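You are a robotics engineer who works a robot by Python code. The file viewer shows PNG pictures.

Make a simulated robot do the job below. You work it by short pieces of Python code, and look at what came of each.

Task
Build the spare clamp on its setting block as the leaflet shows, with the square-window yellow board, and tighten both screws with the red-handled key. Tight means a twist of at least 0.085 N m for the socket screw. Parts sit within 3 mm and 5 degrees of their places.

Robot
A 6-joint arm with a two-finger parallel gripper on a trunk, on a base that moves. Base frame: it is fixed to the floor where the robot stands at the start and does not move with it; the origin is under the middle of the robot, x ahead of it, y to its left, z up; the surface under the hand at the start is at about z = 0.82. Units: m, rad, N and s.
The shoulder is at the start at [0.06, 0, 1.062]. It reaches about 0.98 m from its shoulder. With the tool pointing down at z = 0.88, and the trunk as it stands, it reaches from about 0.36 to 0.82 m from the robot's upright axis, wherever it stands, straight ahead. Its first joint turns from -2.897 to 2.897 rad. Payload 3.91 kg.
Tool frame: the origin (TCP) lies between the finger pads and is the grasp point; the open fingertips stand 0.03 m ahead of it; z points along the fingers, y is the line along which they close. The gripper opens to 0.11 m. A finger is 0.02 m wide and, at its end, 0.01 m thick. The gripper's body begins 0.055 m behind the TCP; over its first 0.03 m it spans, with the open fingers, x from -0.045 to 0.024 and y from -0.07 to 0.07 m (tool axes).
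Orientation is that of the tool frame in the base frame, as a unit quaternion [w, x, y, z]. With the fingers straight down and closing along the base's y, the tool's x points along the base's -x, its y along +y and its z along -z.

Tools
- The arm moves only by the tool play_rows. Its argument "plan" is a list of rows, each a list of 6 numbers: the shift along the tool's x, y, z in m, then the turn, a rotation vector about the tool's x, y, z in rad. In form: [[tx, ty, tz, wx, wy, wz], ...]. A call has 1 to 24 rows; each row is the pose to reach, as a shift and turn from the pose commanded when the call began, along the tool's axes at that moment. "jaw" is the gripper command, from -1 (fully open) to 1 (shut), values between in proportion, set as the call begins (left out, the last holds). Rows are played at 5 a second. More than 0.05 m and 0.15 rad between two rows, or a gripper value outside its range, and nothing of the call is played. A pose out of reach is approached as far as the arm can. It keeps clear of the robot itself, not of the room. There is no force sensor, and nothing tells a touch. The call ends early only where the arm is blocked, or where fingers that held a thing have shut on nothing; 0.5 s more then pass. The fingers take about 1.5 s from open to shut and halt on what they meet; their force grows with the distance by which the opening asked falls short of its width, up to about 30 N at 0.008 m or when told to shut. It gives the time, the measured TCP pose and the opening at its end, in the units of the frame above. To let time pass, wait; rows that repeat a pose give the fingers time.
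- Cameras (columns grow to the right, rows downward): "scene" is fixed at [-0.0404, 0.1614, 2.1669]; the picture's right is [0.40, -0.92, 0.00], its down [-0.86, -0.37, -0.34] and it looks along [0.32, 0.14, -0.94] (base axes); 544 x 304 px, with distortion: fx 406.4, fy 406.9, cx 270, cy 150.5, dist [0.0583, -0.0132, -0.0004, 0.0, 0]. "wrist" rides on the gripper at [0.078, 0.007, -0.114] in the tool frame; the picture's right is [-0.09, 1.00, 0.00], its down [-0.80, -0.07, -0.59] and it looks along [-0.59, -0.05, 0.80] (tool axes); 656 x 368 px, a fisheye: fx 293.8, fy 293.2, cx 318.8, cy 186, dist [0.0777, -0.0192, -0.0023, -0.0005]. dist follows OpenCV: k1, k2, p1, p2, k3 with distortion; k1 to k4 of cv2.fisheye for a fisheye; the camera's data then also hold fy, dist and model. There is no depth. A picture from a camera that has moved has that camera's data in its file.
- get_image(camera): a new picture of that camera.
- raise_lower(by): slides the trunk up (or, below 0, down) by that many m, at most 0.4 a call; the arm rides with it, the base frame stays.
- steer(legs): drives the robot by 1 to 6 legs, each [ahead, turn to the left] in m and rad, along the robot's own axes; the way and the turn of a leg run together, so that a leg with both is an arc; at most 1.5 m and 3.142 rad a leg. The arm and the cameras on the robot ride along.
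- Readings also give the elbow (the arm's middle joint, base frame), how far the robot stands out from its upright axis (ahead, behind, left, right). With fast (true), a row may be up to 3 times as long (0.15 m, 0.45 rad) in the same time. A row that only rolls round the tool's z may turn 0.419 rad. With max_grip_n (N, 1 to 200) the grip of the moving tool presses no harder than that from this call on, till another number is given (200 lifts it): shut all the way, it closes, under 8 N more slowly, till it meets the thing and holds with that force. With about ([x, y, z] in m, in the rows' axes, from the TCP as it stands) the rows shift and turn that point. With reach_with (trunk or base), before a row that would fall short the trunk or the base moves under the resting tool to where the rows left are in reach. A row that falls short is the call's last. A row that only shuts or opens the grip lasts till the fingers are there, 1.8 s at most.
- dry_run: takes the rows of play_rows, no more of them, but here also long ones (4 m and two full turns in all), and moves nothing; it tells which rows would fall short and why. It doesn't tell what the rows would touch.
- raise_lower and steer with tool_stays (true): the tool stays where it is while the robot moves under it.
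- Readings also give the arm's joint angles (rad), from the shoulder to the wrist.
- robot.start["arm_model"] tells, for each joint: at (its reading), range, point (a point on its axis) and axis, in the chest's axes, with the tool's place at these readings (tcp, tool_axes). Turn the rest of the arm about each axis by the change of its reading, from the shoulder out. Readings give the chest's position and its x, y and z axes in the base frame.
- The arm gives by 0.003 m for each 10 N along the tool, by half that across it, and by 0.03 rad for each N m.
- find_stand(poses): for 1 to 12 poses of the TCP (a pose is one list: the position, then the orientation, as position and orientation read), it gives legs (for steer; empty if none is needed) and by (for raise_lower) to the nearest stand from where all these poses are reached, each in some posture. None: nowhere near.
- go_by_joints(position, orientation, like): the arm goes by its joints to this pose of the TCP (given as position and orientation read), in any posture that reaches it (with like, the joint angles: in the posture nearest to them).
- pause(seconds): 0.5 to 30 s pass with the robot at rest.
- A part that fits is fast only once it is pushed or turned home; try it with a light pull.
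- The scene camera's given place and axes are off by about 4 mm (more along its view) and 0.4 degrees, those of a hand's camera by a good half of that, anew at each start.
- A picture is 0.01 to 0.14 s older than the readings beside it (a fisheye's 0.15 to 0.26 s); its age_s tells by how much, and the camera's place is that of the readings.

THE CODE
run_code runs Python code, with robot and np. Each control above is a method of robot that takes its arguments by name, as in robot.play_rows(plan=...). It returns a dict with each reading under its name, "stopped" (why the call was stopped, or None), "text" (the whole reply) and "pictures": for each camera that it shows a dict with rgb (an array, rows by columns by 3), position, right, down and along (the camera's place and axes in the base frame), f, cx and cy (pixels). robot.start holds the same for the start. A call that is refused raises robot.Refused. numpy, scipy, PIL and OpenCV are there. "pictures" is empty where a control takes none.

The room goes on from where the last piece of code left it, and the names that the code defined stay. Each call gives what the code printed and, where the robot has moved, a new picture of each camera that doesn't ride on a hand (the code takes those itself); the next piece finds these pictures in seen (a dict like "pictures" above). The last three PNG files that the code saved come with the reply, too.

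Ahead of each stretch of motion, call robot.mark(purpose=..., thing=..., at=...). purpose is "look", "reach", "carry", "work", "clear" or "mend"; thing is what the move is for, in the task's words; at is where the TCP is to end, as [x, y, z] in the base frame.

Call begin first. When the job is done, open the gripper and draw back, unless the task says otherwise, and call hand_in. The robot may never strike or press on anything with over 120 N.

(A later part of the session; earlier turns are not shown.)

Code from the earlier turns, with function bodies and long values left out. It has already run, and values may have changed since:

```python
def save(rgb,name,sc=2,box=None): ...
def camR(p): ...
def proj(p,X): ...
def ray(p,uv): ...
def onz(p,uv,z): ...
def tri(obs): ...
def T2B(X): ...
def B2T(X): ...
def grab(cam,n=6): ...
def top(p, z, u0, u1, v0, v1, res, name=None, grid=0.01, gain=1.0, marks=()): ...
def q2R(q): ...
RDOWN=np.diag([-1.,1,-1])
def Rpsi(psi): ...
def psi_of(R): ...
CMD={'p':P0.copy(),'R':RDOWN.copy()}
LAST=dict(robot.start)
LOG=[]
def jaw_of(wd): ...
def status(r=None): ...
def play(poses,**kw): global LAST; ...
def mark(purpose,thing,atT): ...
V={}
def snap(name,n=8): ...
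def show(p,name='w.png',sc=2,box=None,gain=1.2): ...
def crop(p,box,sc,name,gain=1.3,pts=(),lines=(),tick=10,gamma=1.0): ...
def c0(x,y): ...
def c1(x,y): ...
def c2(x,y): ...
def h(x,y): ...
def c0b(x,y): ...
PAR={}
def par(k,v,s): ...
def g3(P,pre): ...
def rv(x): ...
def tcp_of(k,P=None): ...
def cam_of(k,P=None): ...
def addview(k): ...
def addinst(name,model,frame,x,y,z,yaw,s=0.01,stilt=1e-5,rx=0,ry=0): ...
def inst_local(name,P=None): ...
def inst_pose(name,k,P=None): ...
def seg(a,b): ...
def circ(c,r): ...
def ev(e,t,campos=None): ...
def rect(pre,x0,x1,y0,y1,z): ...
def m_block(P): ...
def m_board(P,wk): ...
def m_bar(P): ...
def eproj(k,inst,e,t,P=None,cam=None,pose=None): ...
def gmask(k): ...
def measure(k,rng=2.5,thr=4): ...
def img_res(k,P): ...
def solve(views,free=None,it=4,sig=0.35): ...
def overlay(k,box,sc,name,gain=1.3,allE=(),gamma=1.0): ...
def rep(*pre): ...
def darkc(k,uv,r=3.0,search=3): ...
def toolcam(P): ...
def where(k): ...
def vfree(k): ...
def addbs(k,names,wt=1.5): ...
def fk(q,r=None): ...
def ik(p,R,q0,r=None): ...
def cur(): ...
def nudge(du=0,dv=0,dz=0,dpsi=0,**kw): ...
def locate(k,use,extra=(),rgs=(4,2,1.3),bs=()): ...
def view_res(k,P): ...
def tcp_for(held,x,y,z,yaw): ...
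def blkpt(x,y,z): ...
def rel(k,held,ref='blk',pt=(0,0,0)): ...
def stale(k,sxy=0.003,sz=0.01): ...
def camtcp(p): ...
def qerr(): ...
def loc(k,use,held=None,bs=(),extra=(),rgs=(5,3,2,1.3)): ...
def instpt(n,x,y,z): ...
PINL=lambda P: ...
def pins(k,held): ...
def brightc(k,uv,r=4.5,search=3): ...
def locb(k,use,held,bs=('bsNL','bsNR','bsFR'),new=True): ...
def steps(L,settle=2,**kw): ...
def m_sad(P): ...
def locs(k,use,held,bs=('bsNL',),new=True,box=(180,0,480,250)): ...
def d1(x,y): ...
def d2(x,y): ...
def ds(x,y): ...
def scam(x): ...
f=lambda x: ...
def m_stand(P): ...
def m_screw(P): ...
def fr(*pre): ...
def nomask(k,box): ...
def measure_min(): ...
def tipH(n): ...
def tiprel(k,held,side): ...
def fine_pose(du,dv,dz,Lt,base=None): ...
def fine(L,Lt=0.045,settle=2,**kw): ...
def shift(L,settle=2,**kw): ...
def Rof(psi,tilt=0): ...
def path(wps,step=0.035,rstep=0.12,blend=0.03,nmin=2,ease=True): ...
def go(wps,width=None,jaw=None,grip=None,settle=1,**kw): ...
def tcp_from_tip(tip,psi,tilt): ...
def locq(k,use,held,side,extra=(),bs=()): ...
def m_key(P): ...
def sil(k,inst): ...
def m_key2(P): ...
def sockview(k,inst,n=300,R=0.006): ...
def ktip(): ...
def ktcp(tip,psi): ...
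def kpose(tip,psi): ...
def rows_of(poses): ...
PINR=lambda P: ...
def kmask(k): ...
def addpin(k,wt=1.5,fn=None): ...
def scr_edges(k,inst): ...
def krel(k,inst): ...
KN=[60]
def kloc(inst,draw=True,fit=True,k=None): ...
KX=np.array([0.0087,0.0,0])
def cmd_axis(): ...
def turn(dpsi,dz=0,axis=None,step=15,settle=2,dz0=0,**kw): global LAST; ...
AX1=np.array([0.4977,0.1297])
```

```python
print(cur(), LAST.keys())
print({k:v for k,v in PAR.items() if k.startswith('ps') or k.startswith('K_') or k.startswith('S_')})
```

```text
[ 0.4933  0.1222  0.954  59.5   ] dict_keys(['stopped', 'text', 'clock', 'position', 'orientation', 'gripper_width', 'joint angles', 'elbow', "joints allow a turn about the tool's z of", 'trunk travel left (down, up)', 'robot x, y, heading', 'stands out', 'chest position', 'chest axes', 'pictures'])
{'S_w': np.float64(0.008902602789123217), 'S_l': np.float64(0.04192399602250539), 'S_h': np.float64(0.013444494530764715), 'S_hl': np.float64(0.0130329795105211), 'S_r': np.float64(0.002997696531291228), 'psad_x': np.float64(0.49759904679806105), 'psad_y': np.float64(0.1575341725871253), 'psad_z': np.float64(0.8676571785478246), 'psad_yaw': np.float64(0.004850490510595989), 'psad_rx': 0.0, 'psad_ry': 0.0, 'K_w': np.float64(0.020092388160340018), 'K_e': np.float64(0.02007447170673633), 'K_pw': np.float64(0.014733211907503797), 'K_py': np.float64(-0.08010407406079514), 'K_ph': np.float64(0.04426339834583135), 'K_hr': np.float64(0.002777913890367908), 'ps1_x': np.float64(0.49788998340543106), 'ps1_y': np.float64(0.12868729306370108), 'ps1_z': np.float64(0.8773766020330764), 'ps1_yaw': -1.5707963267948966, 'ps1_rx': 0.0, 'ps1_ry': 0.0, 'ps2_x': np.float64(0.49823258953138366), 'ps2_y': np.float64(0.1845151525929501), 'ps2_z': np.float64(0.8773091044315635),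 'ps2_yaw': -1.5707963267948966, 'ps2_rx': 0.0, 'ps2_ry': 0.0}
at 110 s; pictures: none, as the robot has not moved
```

```python
show(V['w63']) if False else None
from PIL import Image
Image.fromarray(np.clip(V['w63']['rgb'],0,255).astype(np.uint8)).resize((1312,736),Image.LANCZOS).save('b.png')
crop(V['w63'],(298,97,346,137),18,'c.png',1.5,gamma=0.7)
crop(V['w62'],(298,97,346,137),18,'a.png',1.5,gamma=0.7)
print({k:v for k,v in PAR.items() if k.startswith('H_') or k.startswith('hk') or k.startswith('C_') or k.startswith('W_')})
print(LAST['text'])
```

```text
{'C_r': np.float64(0.00479801508125083), 'C_h': np.float64(0.005467922343231614), 'C_s': np.float64(0.0029035788581746754), 'C_L': np.float64(0.016677005286808724), 'H_l': np.float64(0.03985715020152715), 'H_w': np.float64(0.007922530930347298), 'H_h': np.float64(0.010190732858787386), 'H_r': np.float64(0.005873844657661951), 'H_s': np.float64(0.002485570909767002), 'H_L': np.float64(0.10430791859550895), 'hk_x': np.float64(0.008174399616021103), 'hk_y': np.float64(0.0002253172762197859), 'hk_z': np.float64(0.02442937362646384), 'hk_yaw': np.float64(0.0006848919922305433), 'hk_rx': np.float64(-0.005248203279567893), 'hk_ry': np.float64(0.00025524434701560344), 'H_f': 0.0022}
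clock: 109.9
position: [0.4152, 0.2939, 0.9568]
orientation: [0.003, -0.649, 0.76, 0.002]
gripper_width: 0.0154
joint angles: [-0.689, 0.394, 0.0, 2.032, 0.003, 0.709, -0.726]
elbow: [0.2051, 0.1171, 1.4172]
joints allow a turn about the tool's z of: [3.665, -2.269]
trunk travel left (down, up): [-0.487, 0.123]
robot x, y, heading: [0.0017, -0.0027, -0.002]
stands out: [0.475, 0.26, 0.351, 0.263]
chest position: [-0.0002, -0.0008, 1.0622]
chest axes: [[1.0, -0.0001, 0.0001], [0.0001, 1.0, 0.0001], [-0.0001, -0.0001, 1.0]]
at 110 s; pictures: b.png, c.png, a.png
```

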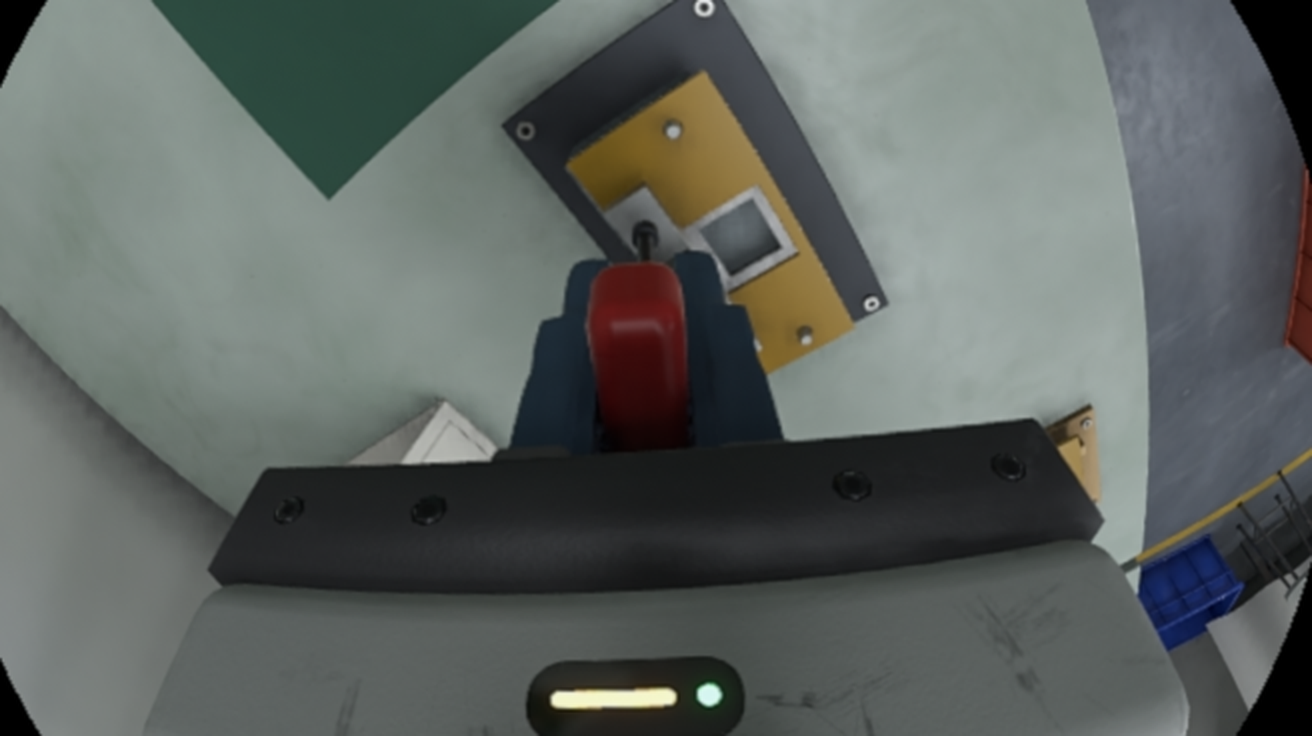

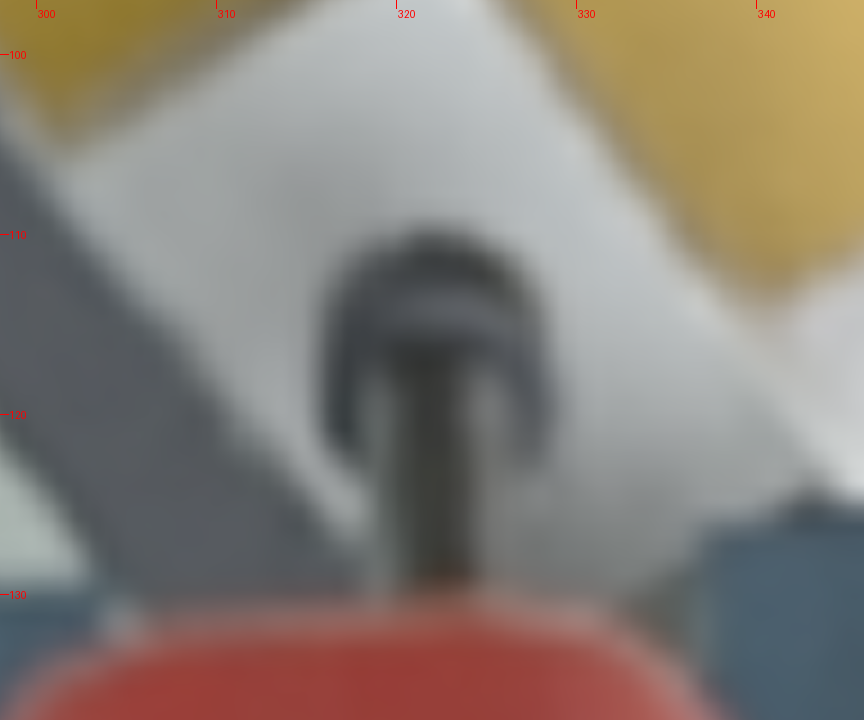

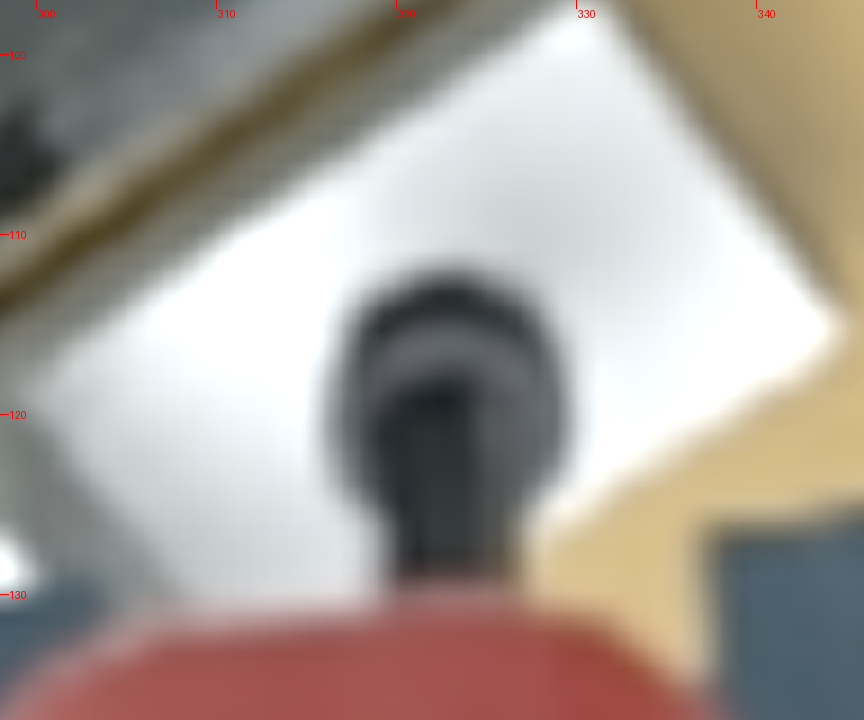

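```python
try:
    r=turn(-105,step=15)
except robot.Refused as e:
    print('refused',e)
    r=turn(-105,step=8.4)
d=kloc('ps1')
```

```text
refused row 2 steps farther than a row can; nothing moved
t 113.2 stop None pT [0.4924 0.1353 0.9557] psi -45.53 zax [0. 0.] w 0.0154 err_mm [ 0.8 -0.6  1.7] rerr [ 0.      0.     -0.0004] q [-0.719, 0.403, 0.0, 2.019, 0.0, 0.719, 1.14]
fk [ 0.2 -1.5  3.3] q-qc [ 3.2 -6.6  0.  -0.8  0.   6.7 -2.9]
['bsNR', 'bsFL'] ['PN', 'PF', 'PL', 'PR'] n 69 rms 0.21 sz 0.18
w64 tcp [492.24 135.23 956.24] psi -44.94 tip [492.31 135.24 926.24] err [ 0.64 -0.68  2.26] rerr [ 0.2 -2.1  9.7]
psad_x 497.68(0.15)  psad_y 157.66(0.19)  psad_yaw 0.20(0.13)  ps1_x 497.76(0.19)  ps1_y 129.06(0.24)
key tip [497.95 129.26 876.37] tip-head [ 0.19  0.2  -1.  ]
at 113 s; pictures: scene, a.png, c.png
```

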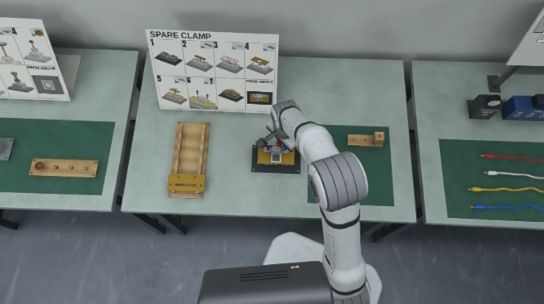

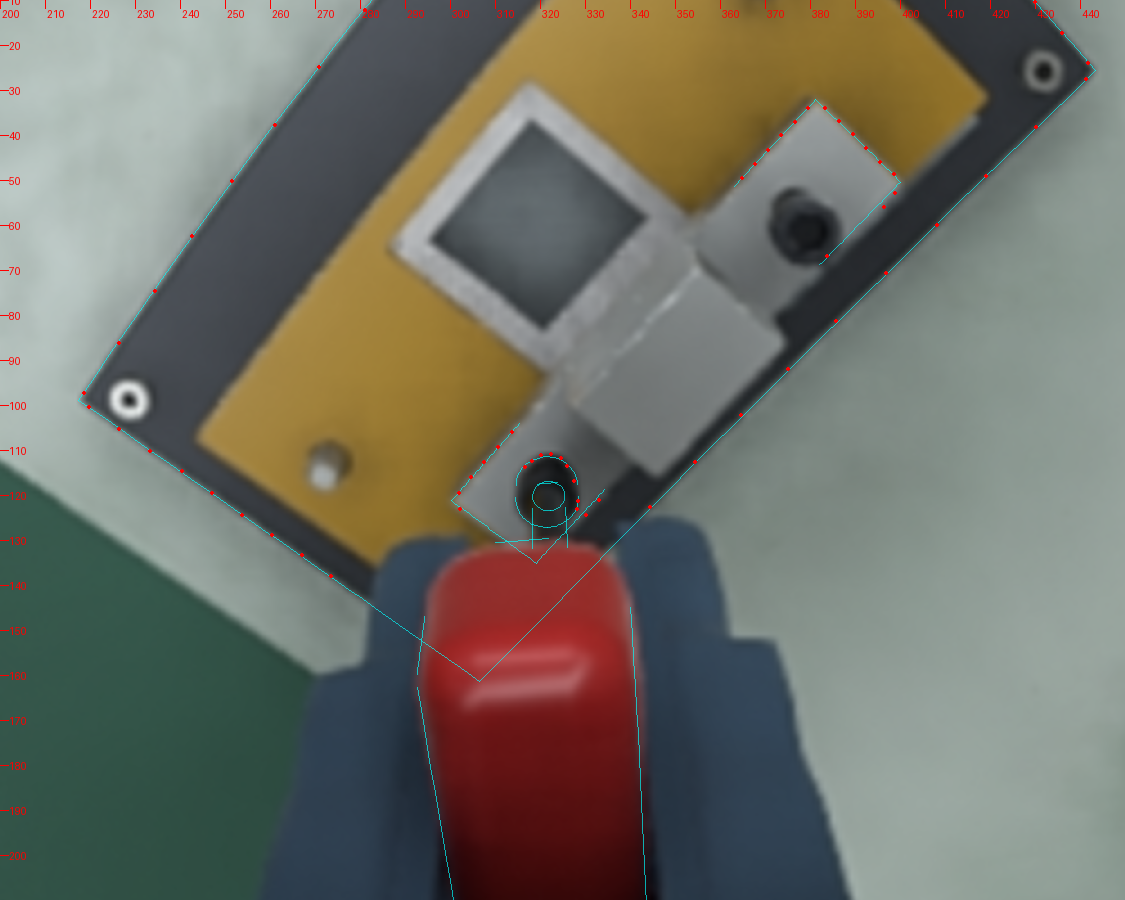

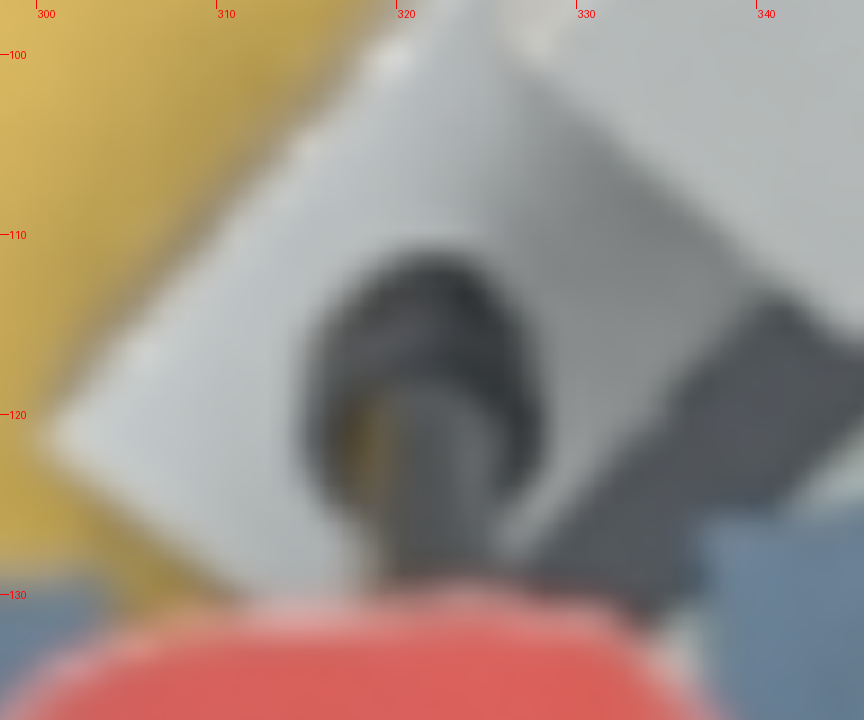

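```python
PAR['ps1_z']-=0.0008
r=turn(-105,dz=-0.3,step=8.4)
d=kloc('ps1')
print(LAST["joints allow a turn about the tool's z of"])
```

```text
t 116.5 stop None pT [0.5059 0.1347 0.9554] psi -150.58 zax [-0.0016 -0.0061] w 0.0154 err_mm [0.7 0.7 1.7] rerr [-0.0061  0.0016 -0.0013] q [-0.709, 0.429, 0.0, 1.977, -0.007, 0.737, 2.967]
fk [ 0.6 -0.6  2.8] q-qc [-0.4 -3.6  0.  -4.  -7.   9.   5.1]
['bsNL', 'bsFL', 'bsFR'] ['QF', 'PL', 'PR'] n 72 rms 0.16 sz 0.19
w65 tcp [506.15 134.23 955.95] psi -149.75 tip [506.1  134.11 925.95] err [0.87 0.25 2.27] rerr [-4.1  1.4 13.1]
psad_x 497.57(0.15)  psad_y 157.76(0.18)  psad_yaw 0.29(0.13)  ps1_x 497.87(0.19)  ps1_y 129.11(0.22)
key tip [498.84 130.08 876.1 ] tip-head [ 0.97  0.97 -0.47]
[0.0, -5.934]
at 117 s; pictures: scene, a.png, c.png
```

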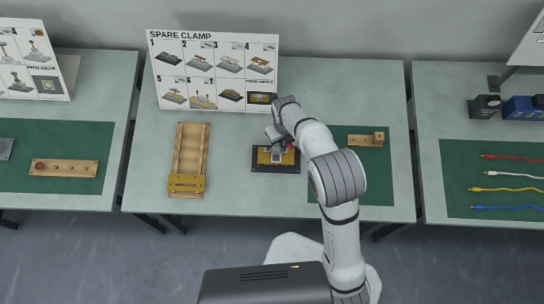

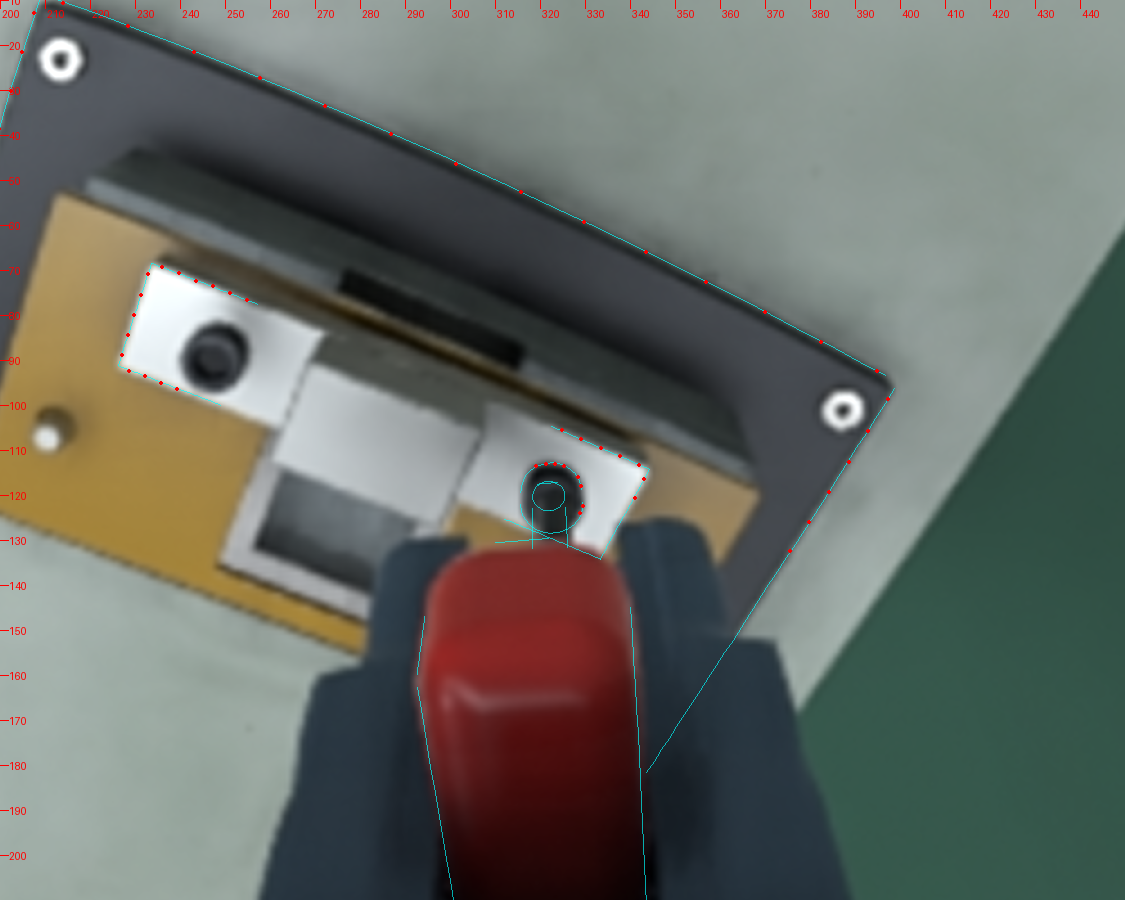

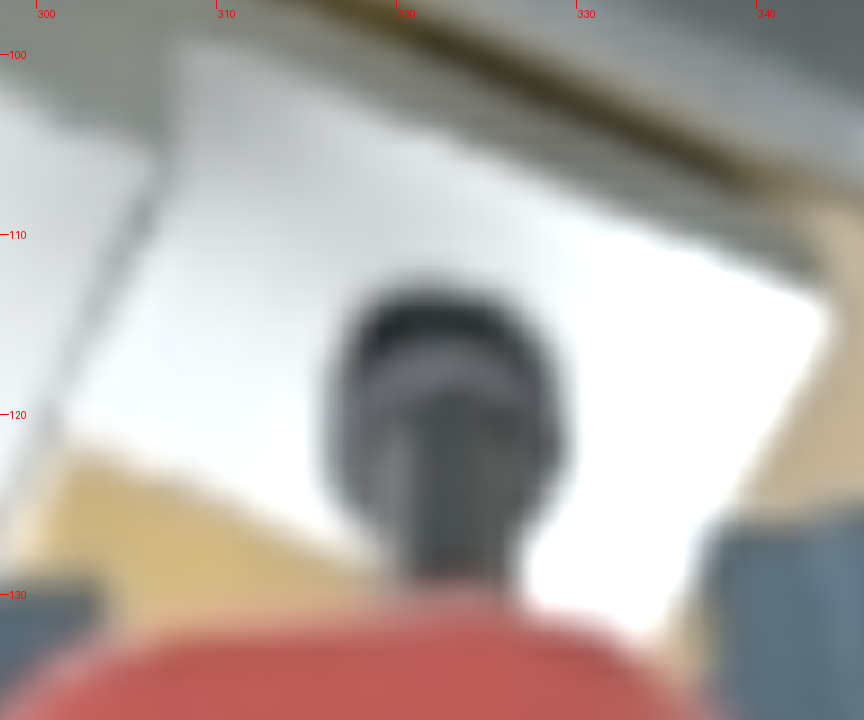

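```python
def kplay(seq,**kw):
    # seq: list of (axis xyz in T at TCP height, psi)
    ps=[(T2B(np.array(a)-rv([0,0,np.radians(psi)])@KX),Rof(psi,0)) for a,psi in seq];ab=RDOWN@KX;rows=[]
    assert len(ps)<=24,len(ps)
    for (p,R),row in zip(ps,rows_of(ps)):
        sh=CMD['R'].T@(p+R@ab-CMD['p']-CMD['R']@ab);rows.append([float(x) for x in np.round(sh,6)]+[0.0,0.0,row[5]])
    global LAST
    r=robot.play_rows(plan=rows,about=[float(x) for x in ab],**kw)
    CMD['p'],CMD['R']=ps[-1];CMD['psi']=seq[-1][1];LAST=r;LOG.append((dict(CMD),{k:v for k,v in r.items() if k!='pictures'}));status(r);qerr()
    if r['stopped']:print(r['text'])
    return r
def ease(total,step):
    n=max(1,int(np.ceil(abs(total)/step-1e-6)))
    v=np.r_[0.3,0.7,np.ones(max(0,n-2)),0.7,0.3] if n>=2 else np.array([0.5,0.5])
    return np.cumsum(v)/v.sum()
def rewind(psi1,lift=8.0,axis=None,step=20,settle=2):
    a0=cmd_axis();p0=CMD['psi'];seq=[]
    for f in (0.45,0.9): seq.append((a0+[0,0,lift*f/1000],p0))
    a1=a0+[0,0,lift/1000];a2=a1.copy()
    if axis is not None:a2[:len(axis)]=axis
    seq.append((a1,p0+1))
    for s in ease(psi1-p0,step): seq.append((a1+(a2-a1)*s,p0+1+(psi1-p0-1)*s))
    return kplay(seq+[seq[-1]]*settle,fast=True)
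print(cmd_axis())
mark('work','right-hand socket screw, with the red-handled key',ktcp((0.4978,0.1289,0.876),155)[:3])
r=rewind(155.0,lift=8.0)
d=kloc('ps1')
```

```text
[0.4977 0.1297 0.9537]
t 121.4 stop None pT [0.5076 0.1256 0.962 ] psi 155.05 zax [-0.0018  0.0008] w 0.0154 err_mm [ 2.1 -0.4  0.3] rerr [0.0008 0.0018 0.0009] q [-0.689, 0.415, 0.0, 1.981, 0.0, 0.745, -2.391]
fk [ 1.4 -1.3  0.2] q-qc [ 3.6  1.4  0.  -3.   0.1  1.4 -5. ]
['bsNR', 'bsFL', 'bsFR'] ['QF', 'PR'] n 73 rms 0.14 sz 0.31
w66 tcp [506.03 126.22 961.2 ] psi 154.78 tip [505.97 126.22 931.2 ] err [ 0.44  0.2  -0.48] rerr [-0.1  1.8 -3.9]
psad_x 497.44(0.16)  psad_y 157.95(0.18)  psad_yaw 0.25(0.14)  ps1_x 497.91(0.18)  ps1_y 129.06(0.20)
key tip [498.65 129.98 881.34] tip-head [0.74 0.91 4.76]
at 121 s; pictures: scene, a.png, c.png
```

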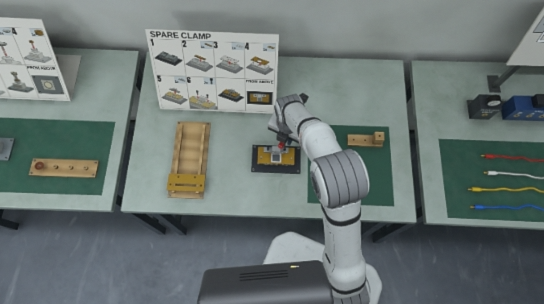

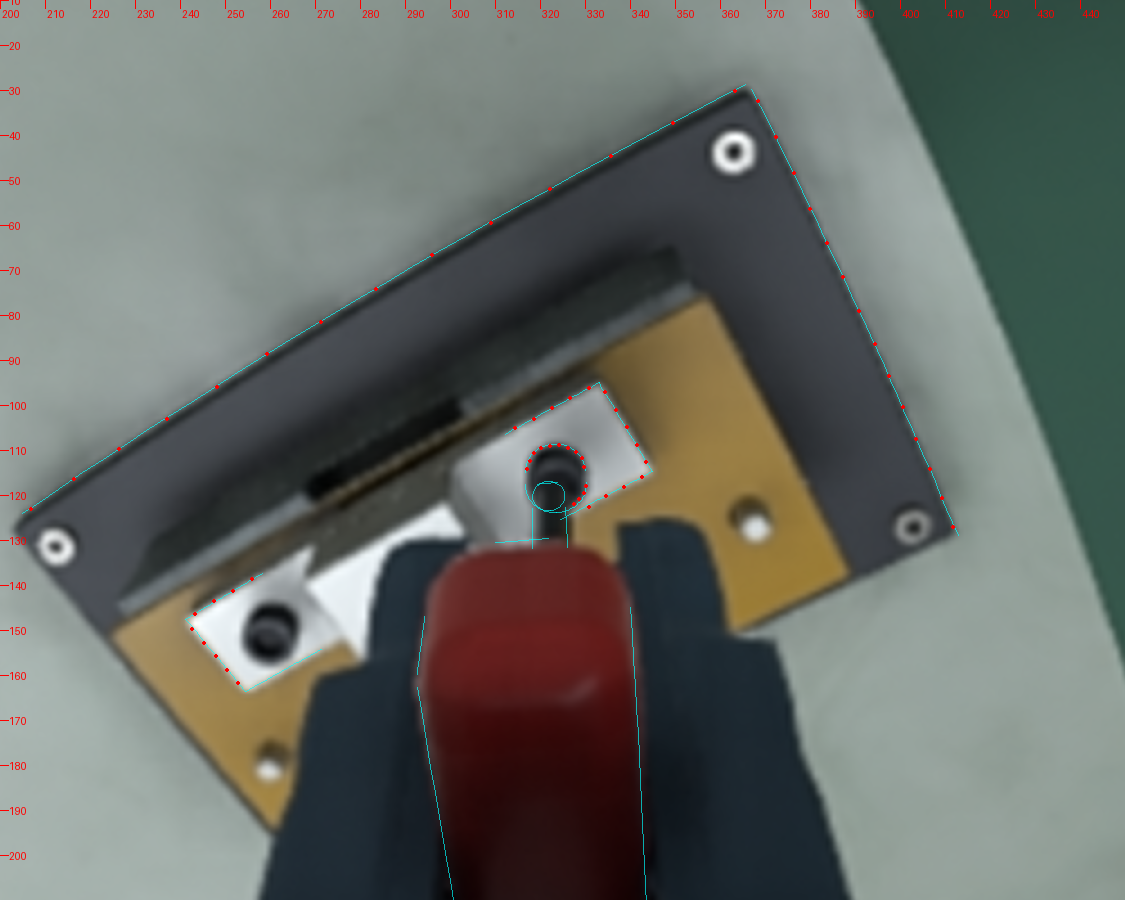

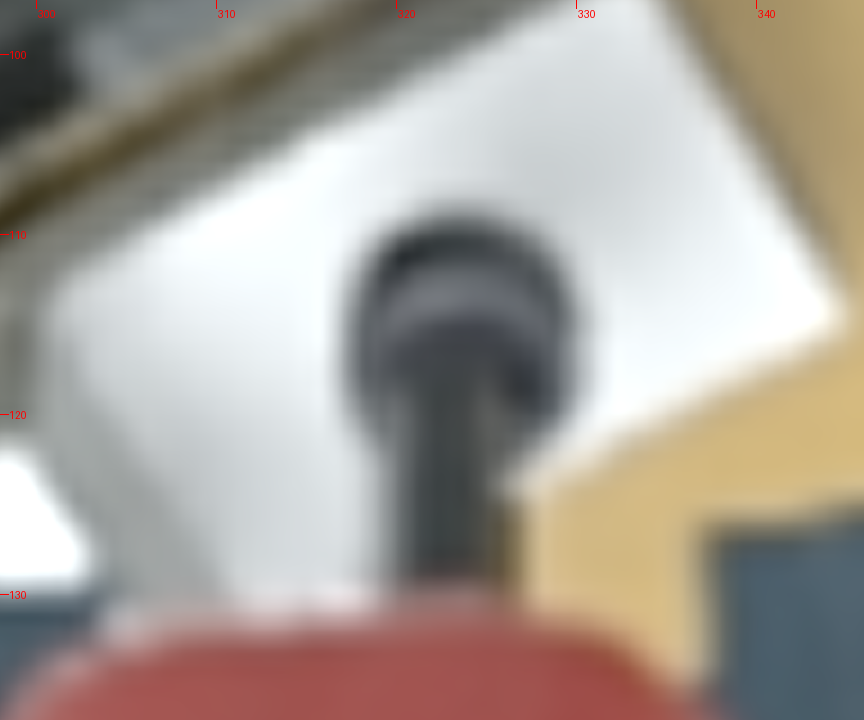

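```python
def insert(du,dv,dz,settle=2):
    a0=cmd_axis();psi=CMD['psi'];seq=[]
    for f,g in ((1,0.1),(1,0.3),(1,0.65),(1,1)): seq.append((a0+np.array([du*f,dv*f,dz*g])/1000,psi))
    return kplay(seq+[seq[-1]]*settle)
r=insert(-0.3,-0.6,-8.2)
d=kloc('ps1')
```

```text
t 122.6 stop None pT [0.5074 0.1268 0.9554] psi 154.93 zax [-0.0008 -0.0018] w 0.0154 err_mm [2.1 1.4 1.9] rerr [-0.0018  0.0008 -0.0012] q [-0.691, 0.424, 0.0, 1.984, -0.005, 0.733, -2.384]
fk [ 1.5 -0.7  3.7] q-qc [ 0.9 -4.4  0.  -5.7 -4.9  9.3  2.7]
['bsNR', 'bsFL', 'bsFR'] ['QF', 'PR'] n 71 rms 0.12 sz 0.30
w67 tcp [506.34 126.01 955.58] psi 154.98 tip [506.32 125.92 925.58] err [1.05 0.59 2.1 ] rerr [-2.9  0.6 -0.4]
psad_x 497.53(0.15)  psad_y 157.86(0.18)  psad_yaw 0.29(0.13)  ps1_x 497.88(0.19)  ps1_y 129.08(0.20)
key tip [499.05 129.52 875.7 ] tip-head [ 1.17  0.43 -0.88]
at 123 s; pictures: scene, a.png, c.png
```

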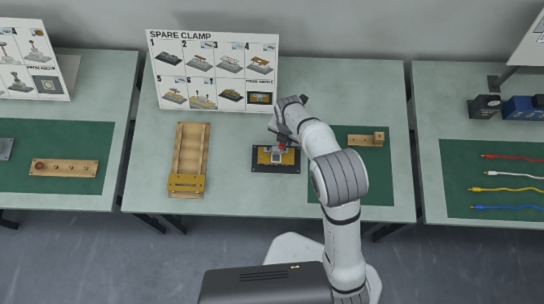

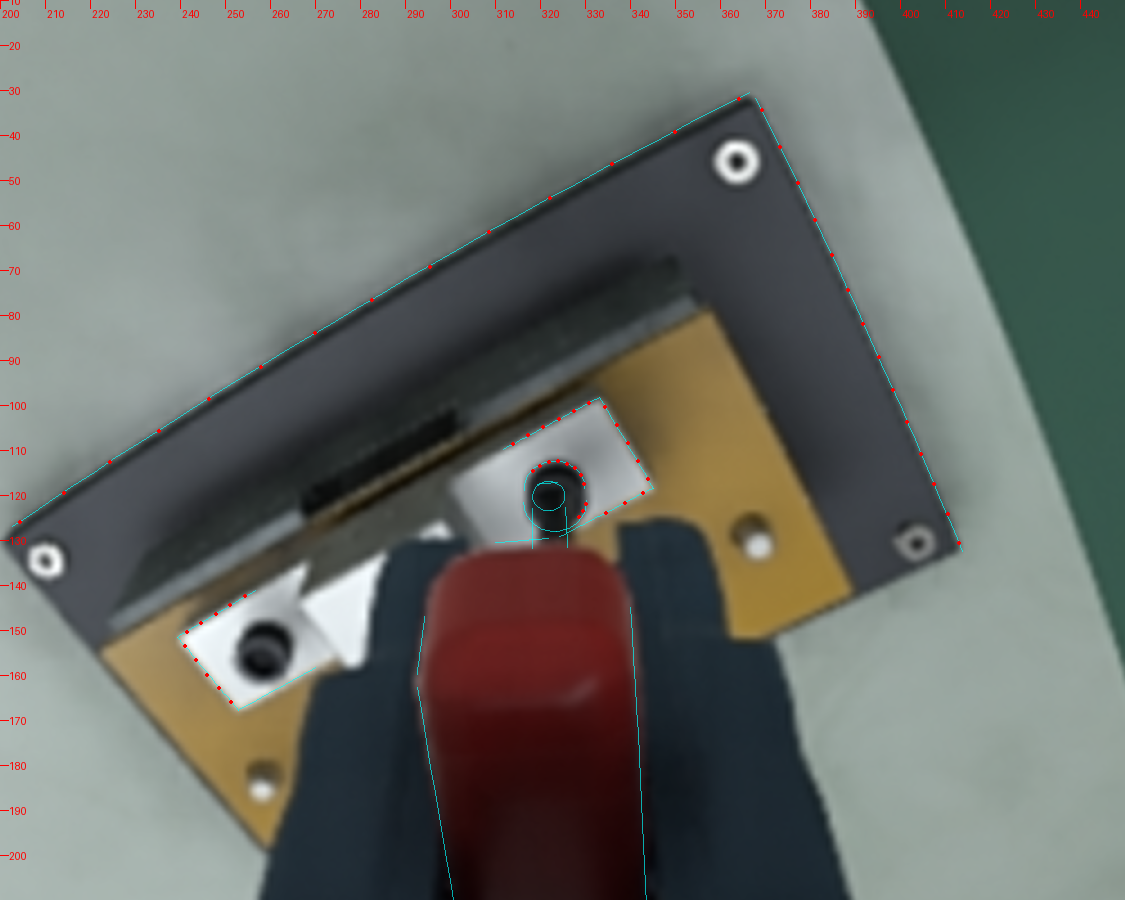

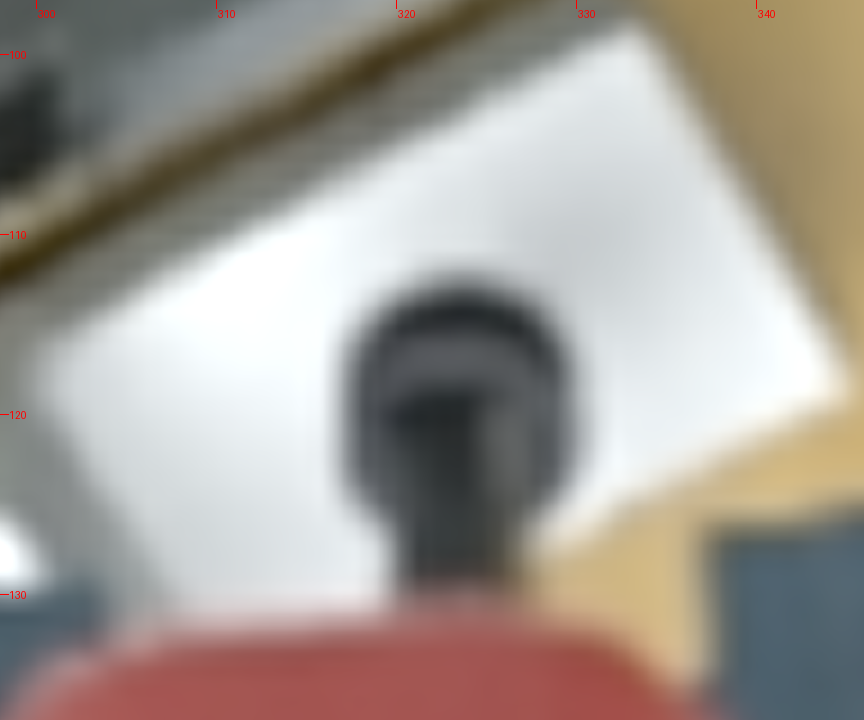

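```python
def stroke(dpsi,dz=None,axis=None,step=15.5,settle=2,**kw):
    a0=cmd_axis();p0=CMD['psi'];seq=[]
    if dz is None:dz=dpsi/360
    for i,s in enumerate(ease(dpsi,step)):
        a=a0.copy();a[2]+=dz*s/1000
        if axis is not None:a[:2]+=(np.array(axis)-a0[:2])*min(1,(i+1)/3)
        seq.append((a,p0+dpsi*s))
    if step>8.5:kw['fast']=True
    return kplay(seq+[seq[-1]]*settle,**kw)
AX1=(0.4971,0.1292)
r=stroke(-300,axis=AX1)
PAR['ps1_z']-=0.00082
d=kloc('ps1')
```

```text
t 127.5 stop None pT [0.5049 0.1345 0.9562] psi -144.94 zax [ 0.0022 -0.0017] w 0.0154 err_mm [0.7 0.4 3.6] rerr [-0.0017 -0.0022  0.0011] q [-0.709, 0.428, 0.0, 1.984, -0.003, 0.73, 2.868]
fk [ 0.  -0.8  2.2] q-qc [ 0.7 -4.1  0.  -1.1 -3.   5.6  1. ]
['bsNL', 'bsFL', 'bsFR'] ['QF', 'PL', 'PR'] n 76 rms 0.12 sz 0.19
w68 tcp [504.64 134.26 954.71] psi -144.31 tip [504.71 134.16 924.71] err [0.41 0.07 2.06] rerr [-3.1 -2.4 12. ]
psad_x 497.39(0.15)  psad_y 157.35(0.17)  psad_yaw 0.36(0.12)  ps1_x 497.65(0.18)  ps1_y 128.60(0.20)
key tip [498.03 129.52 874.83] tip-head [ 0.37  0.92 -0.93]
at 128 s; pictures: scene, a.png, c.png
```

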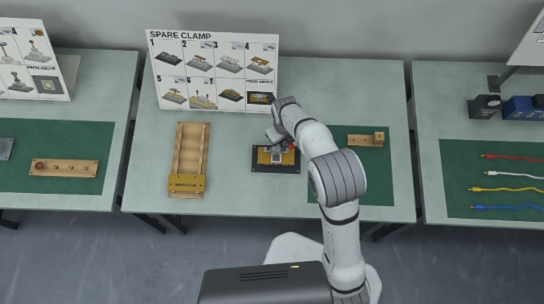

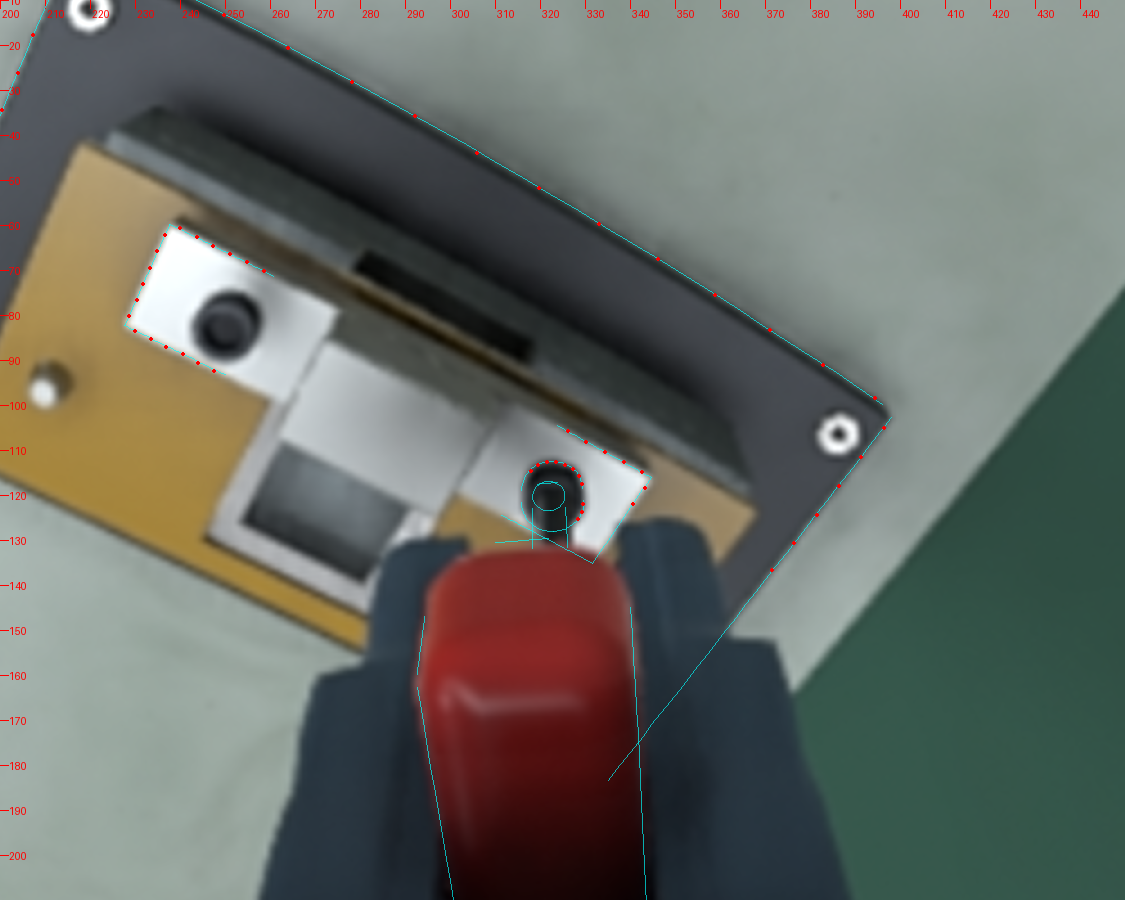

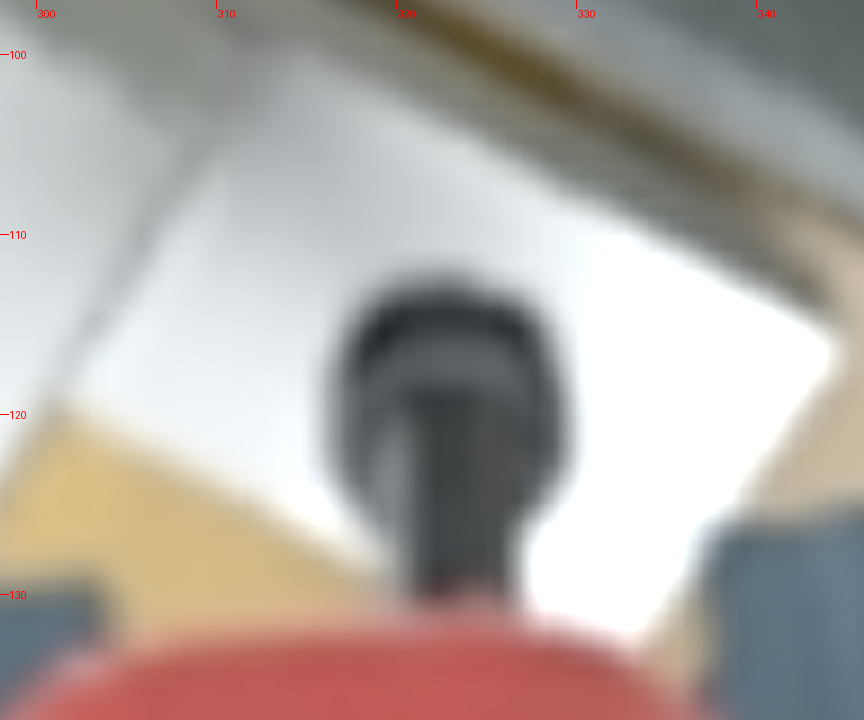

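```python
def hedge(k):
    im=np.asarray(V[k]['rgb'],float);rr=(im[...,0]-0.5*(im[...,1]+im[...,2]))
    def cross(pr,x0,lo,hi):
        h=(lo+hi)/2
        for i in range(len(pr)-1):
            if (pr[i]-h)*(pr[i+1]-h)<=0 and pr[i]!=pr[i+1]:return x0+i+(h-pr[i])/(pr[i+1]-pr[i])
        return np.nan
    pr=rr[125:140,320:326].mean(1);e=cross(pr,125,pr[:2].mean(),pr[-3:].mean())
    g=im[158:174,306:324,1].mean(1);g=g-np.linspace(g[0],g[-1],len(g));g=np.clip(g-0.4*g.max(),0,None);hl=158+(g*np.arange(len(g))).sum()/g.sum()
    o=[e,hl]
    for y0,y1 in((142,152),(165,180),(200,215)):
        pr=rr[y0:y1,284:308].mean(0);o.append(cross(pr,284,pr[:3].mean(),pr[-3:].mean()))
        pr=rr[y0:y1,332:352].mean(0);o.append(cross(pr,332,pr[-3:].mean(),pr[:3].mean()))
    return np.round(o,2)
for i in range(58,69):
    k='w%d'%i
    if k in V:print(k,round(V[k]['cmd']['psi']),hedge(k),V[k]['w'])
o,R=inst_pose('hk','w68');c=cam_of('w68')
for nm,X in(('end low',[-PAR['H_l'],0,-2*PAR['H_h']]),('end low2',[-PAR['H_l'],0,-PAR['H_h']]),('end top',[-PAR['H_l'],0,0]),('tip',[0,0,-PAR['H_L']])):
    X=np.array(X);print(nm,proj(c,o+R@X),'dz',proj(c,o+R@(X+[0,0,0.001]))-proj(c,o+R@X),'dx',proj(c,o+R@(X+[0.001,0,0]))-proj(c,o+R@X),'dy',proj(c,o+R@(X+[0,0.001,0]))-proj(c,o+R@X))
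```

```text
w58 0 [130.42 162.28 295.59 340.21 295.25 342.33 300.52 343.39] 0.0154
w59 0 [130.42 162.26 295.64 340.18 295.23 342.37 300.39 343.5 ] 0.0154
w60 150 [130.16 165.06 294.87 340.19 294.9  342.31 300.   343.27] 0.0154
w61 150 [130.11 164.86 294.89 340.23 294.9  342.32 299.92 343.29] 0.0154
w62 150 [130.11 165.14 294.85 340.15 294.58 342.15 299.75 343.17] 0.0154
w63 60 [130.76 162.35 295.31 340.39 294.5  342.82 299.54 343.07] 0.0154
w64 -46 [130.71 163.12 295.25 339.76 294.75 342.15 300.27 343.39] 0.0154
w65 -150 [130.48 165.52 294.42 339.93 293.67 341.84 299.24 343.48] 0.0154
w66 155 [130.62 164.98 294.93 340.02 294.49 342.16 299.42 343.22] 0.0154
w67 155 [130.73 165.31 294.93 340.05 294.39 342.1  299.31 343.31] 0.0154
w68 -145 [131.12 166.23 294.22 339.93 293.38 341.57 299.02 343.61] 0.0154
end low [315.9401 113.5287] dz [-0.0125  1.0039] dx [0.2469 2.3961] dy [ 2.6102 -0.2226]
end low2 [315.8042 124.5676] dz [-0.0145  1.1879] dx [0.2689 2.5577] dy [ 2.8323 -0.238 ]
end top [315.6462 137.7058] dz [-0.0169  1.4235] dx [0.2949 2.7322] dy [ 3.0927 -0.2547]
tip [321.9388 120.2927] dz [0.0187 0.5798] dx [0.1215 1.3063] dy [ 1.4347 -0.1182]
at 128 s; pictures: none, as the robot has not moved
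```

```python
r=rewind(160.0,lift=8.0,axis=(0.4969,0.1289))
d=kloc('ps1');print(hedge('w%d'%KN[0]))
```

```text
t 132.4 stop None pT [0.505  0.1251 0.9599] psi 159.98 zax [-0.0012  0.0026] w 0.0154 err_mm [-0.1 -0.8 -0.7] rerr [ 0.0026  0.0012 -0.0004] q [-0.689, 0.412, 0.0, 1.988, 0.002, 0.742, -2.478]
fk [-0.4 -1.8  0.8] q-qc [ 4.  -3.   0.   2.2  2.2  1.3 -5.1]
['bsNR', 'bsFL', 'bsFR'] ['QF', 'PR'] n 74 rms 0.11 sz 0.33
w69 tcp [505.39 126.32 959.7 ] psi 159.79 tip [505.35 126.35 929.7 ] err [ 0.31  0.39 -0.95] rerr [ 1.1  1.3 -3.7]
psad_x 497.36(0.16)  psad_y 157.23(0.20)  psad_yaw 0.32(0.13)  ps1_x 497.67(0.18)  ps1_y 128.15(0.21)
key tip [497.75 129.53 879.84] tip-head [0.08 1.37 4.08]
[131.06 165.15 294.81 339.86 294.11 342.14 299.42 343.2 ]
at 132 s; pictures: scene, a.png, c.png
```

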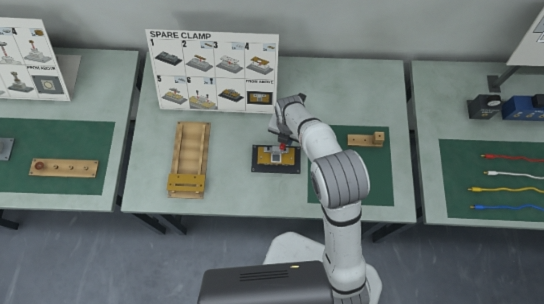

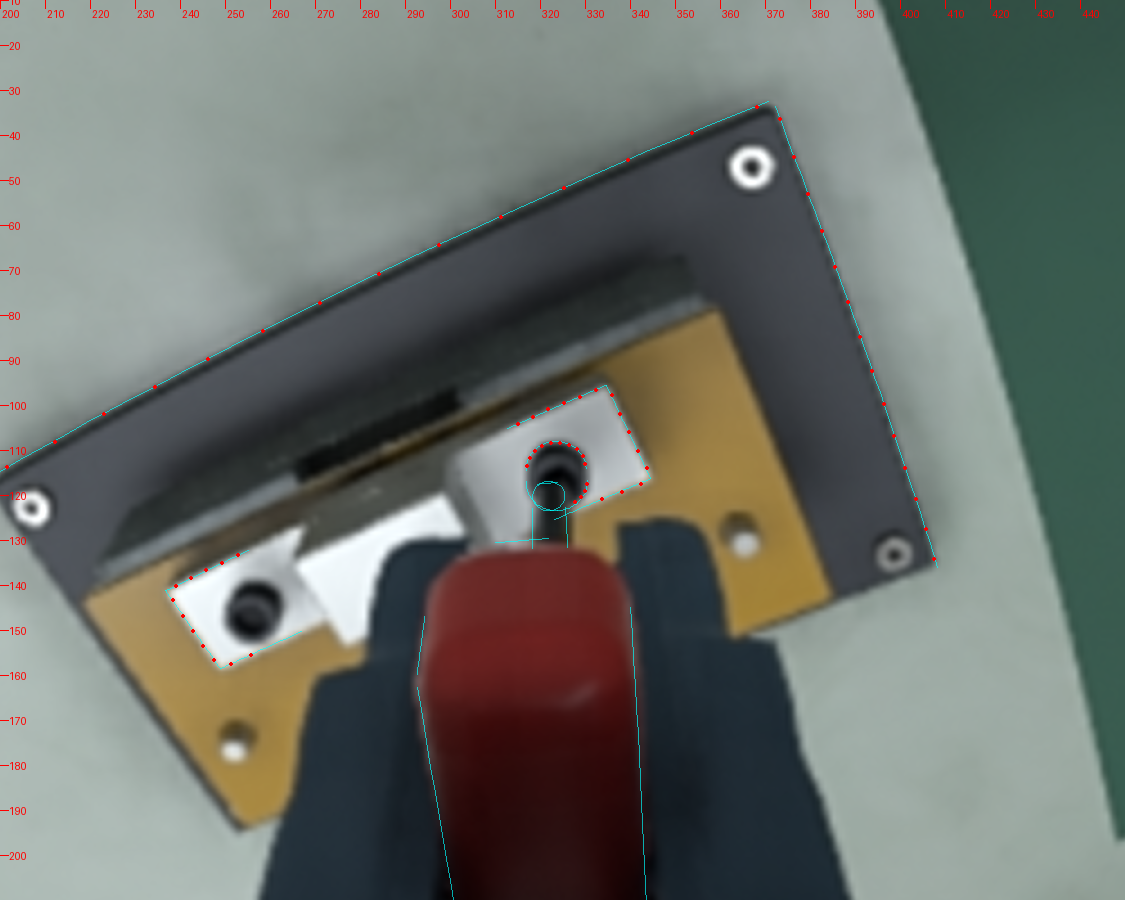

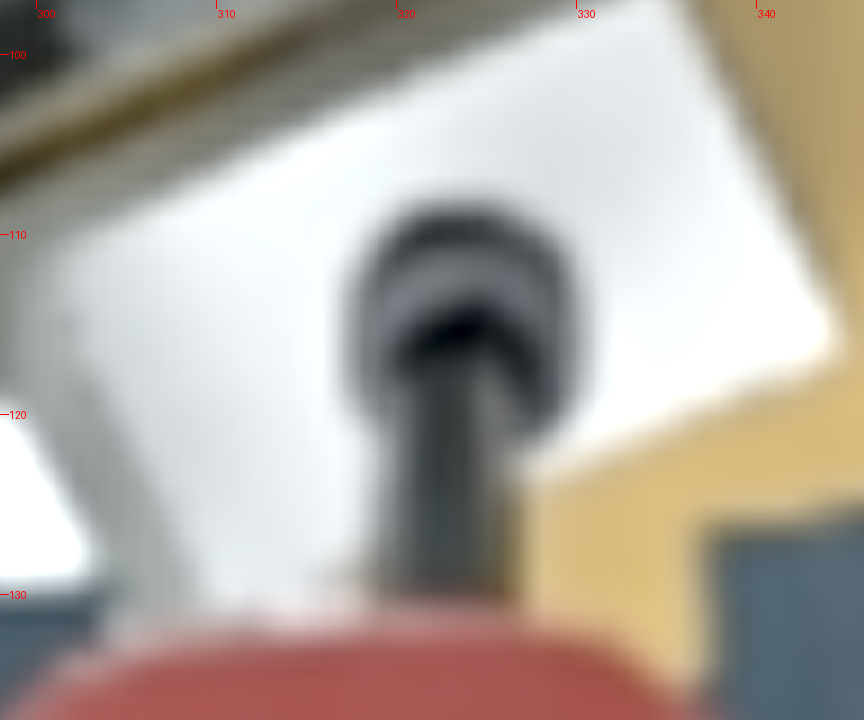

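```python
r=insert(0.0,-0.9,-7.3)
d=kloc('ps1');print(hedge('w%d'%KN[0]))
```

```text
t 133.6 stop None pT [0.5063 0.1251 0.9539] psi 159.97 zax [0.0033 0.003 ] w 0.0154 err_mm [1.2 0.1 0.6] rerr [ 0.003  -0.0033 -0.0004] q [-0.688, 0.422, 0.0, 1.991, 0.002, 0.724, -2.48]
fk [ 0.9 -0.9  2.7] q-qc [ 3.  -5.4  0.  -0.5  2.1  1.3 -5.1]
['bsNR', 'bsFL', 'bsFR'] ['QF', 'PR'] n 70 rms 0.11 sz 0.31
w70 tcp [505.82 125.1  954.58] psi 159.96 tip [505.9  125.16 924.58] err [0.74 0.08 1.23] rerr [ 2.  -2.9 -0.6]
psad_x 497.32(0.16)  psad_y 157.31(0.19)  psad_yaw 0.28(0.12)  ps1_x 497.73(0.19)  ps1_y 128.21(0.21)
key tip [498.5  128.36 874.69] tip-head [ 0.77  0.15 -1.07]
[131.15 165.27 294.8  339.88 294.1  342.15 299.36 343.28]
at 134 s; pictures: scene, a.png, c.png
```

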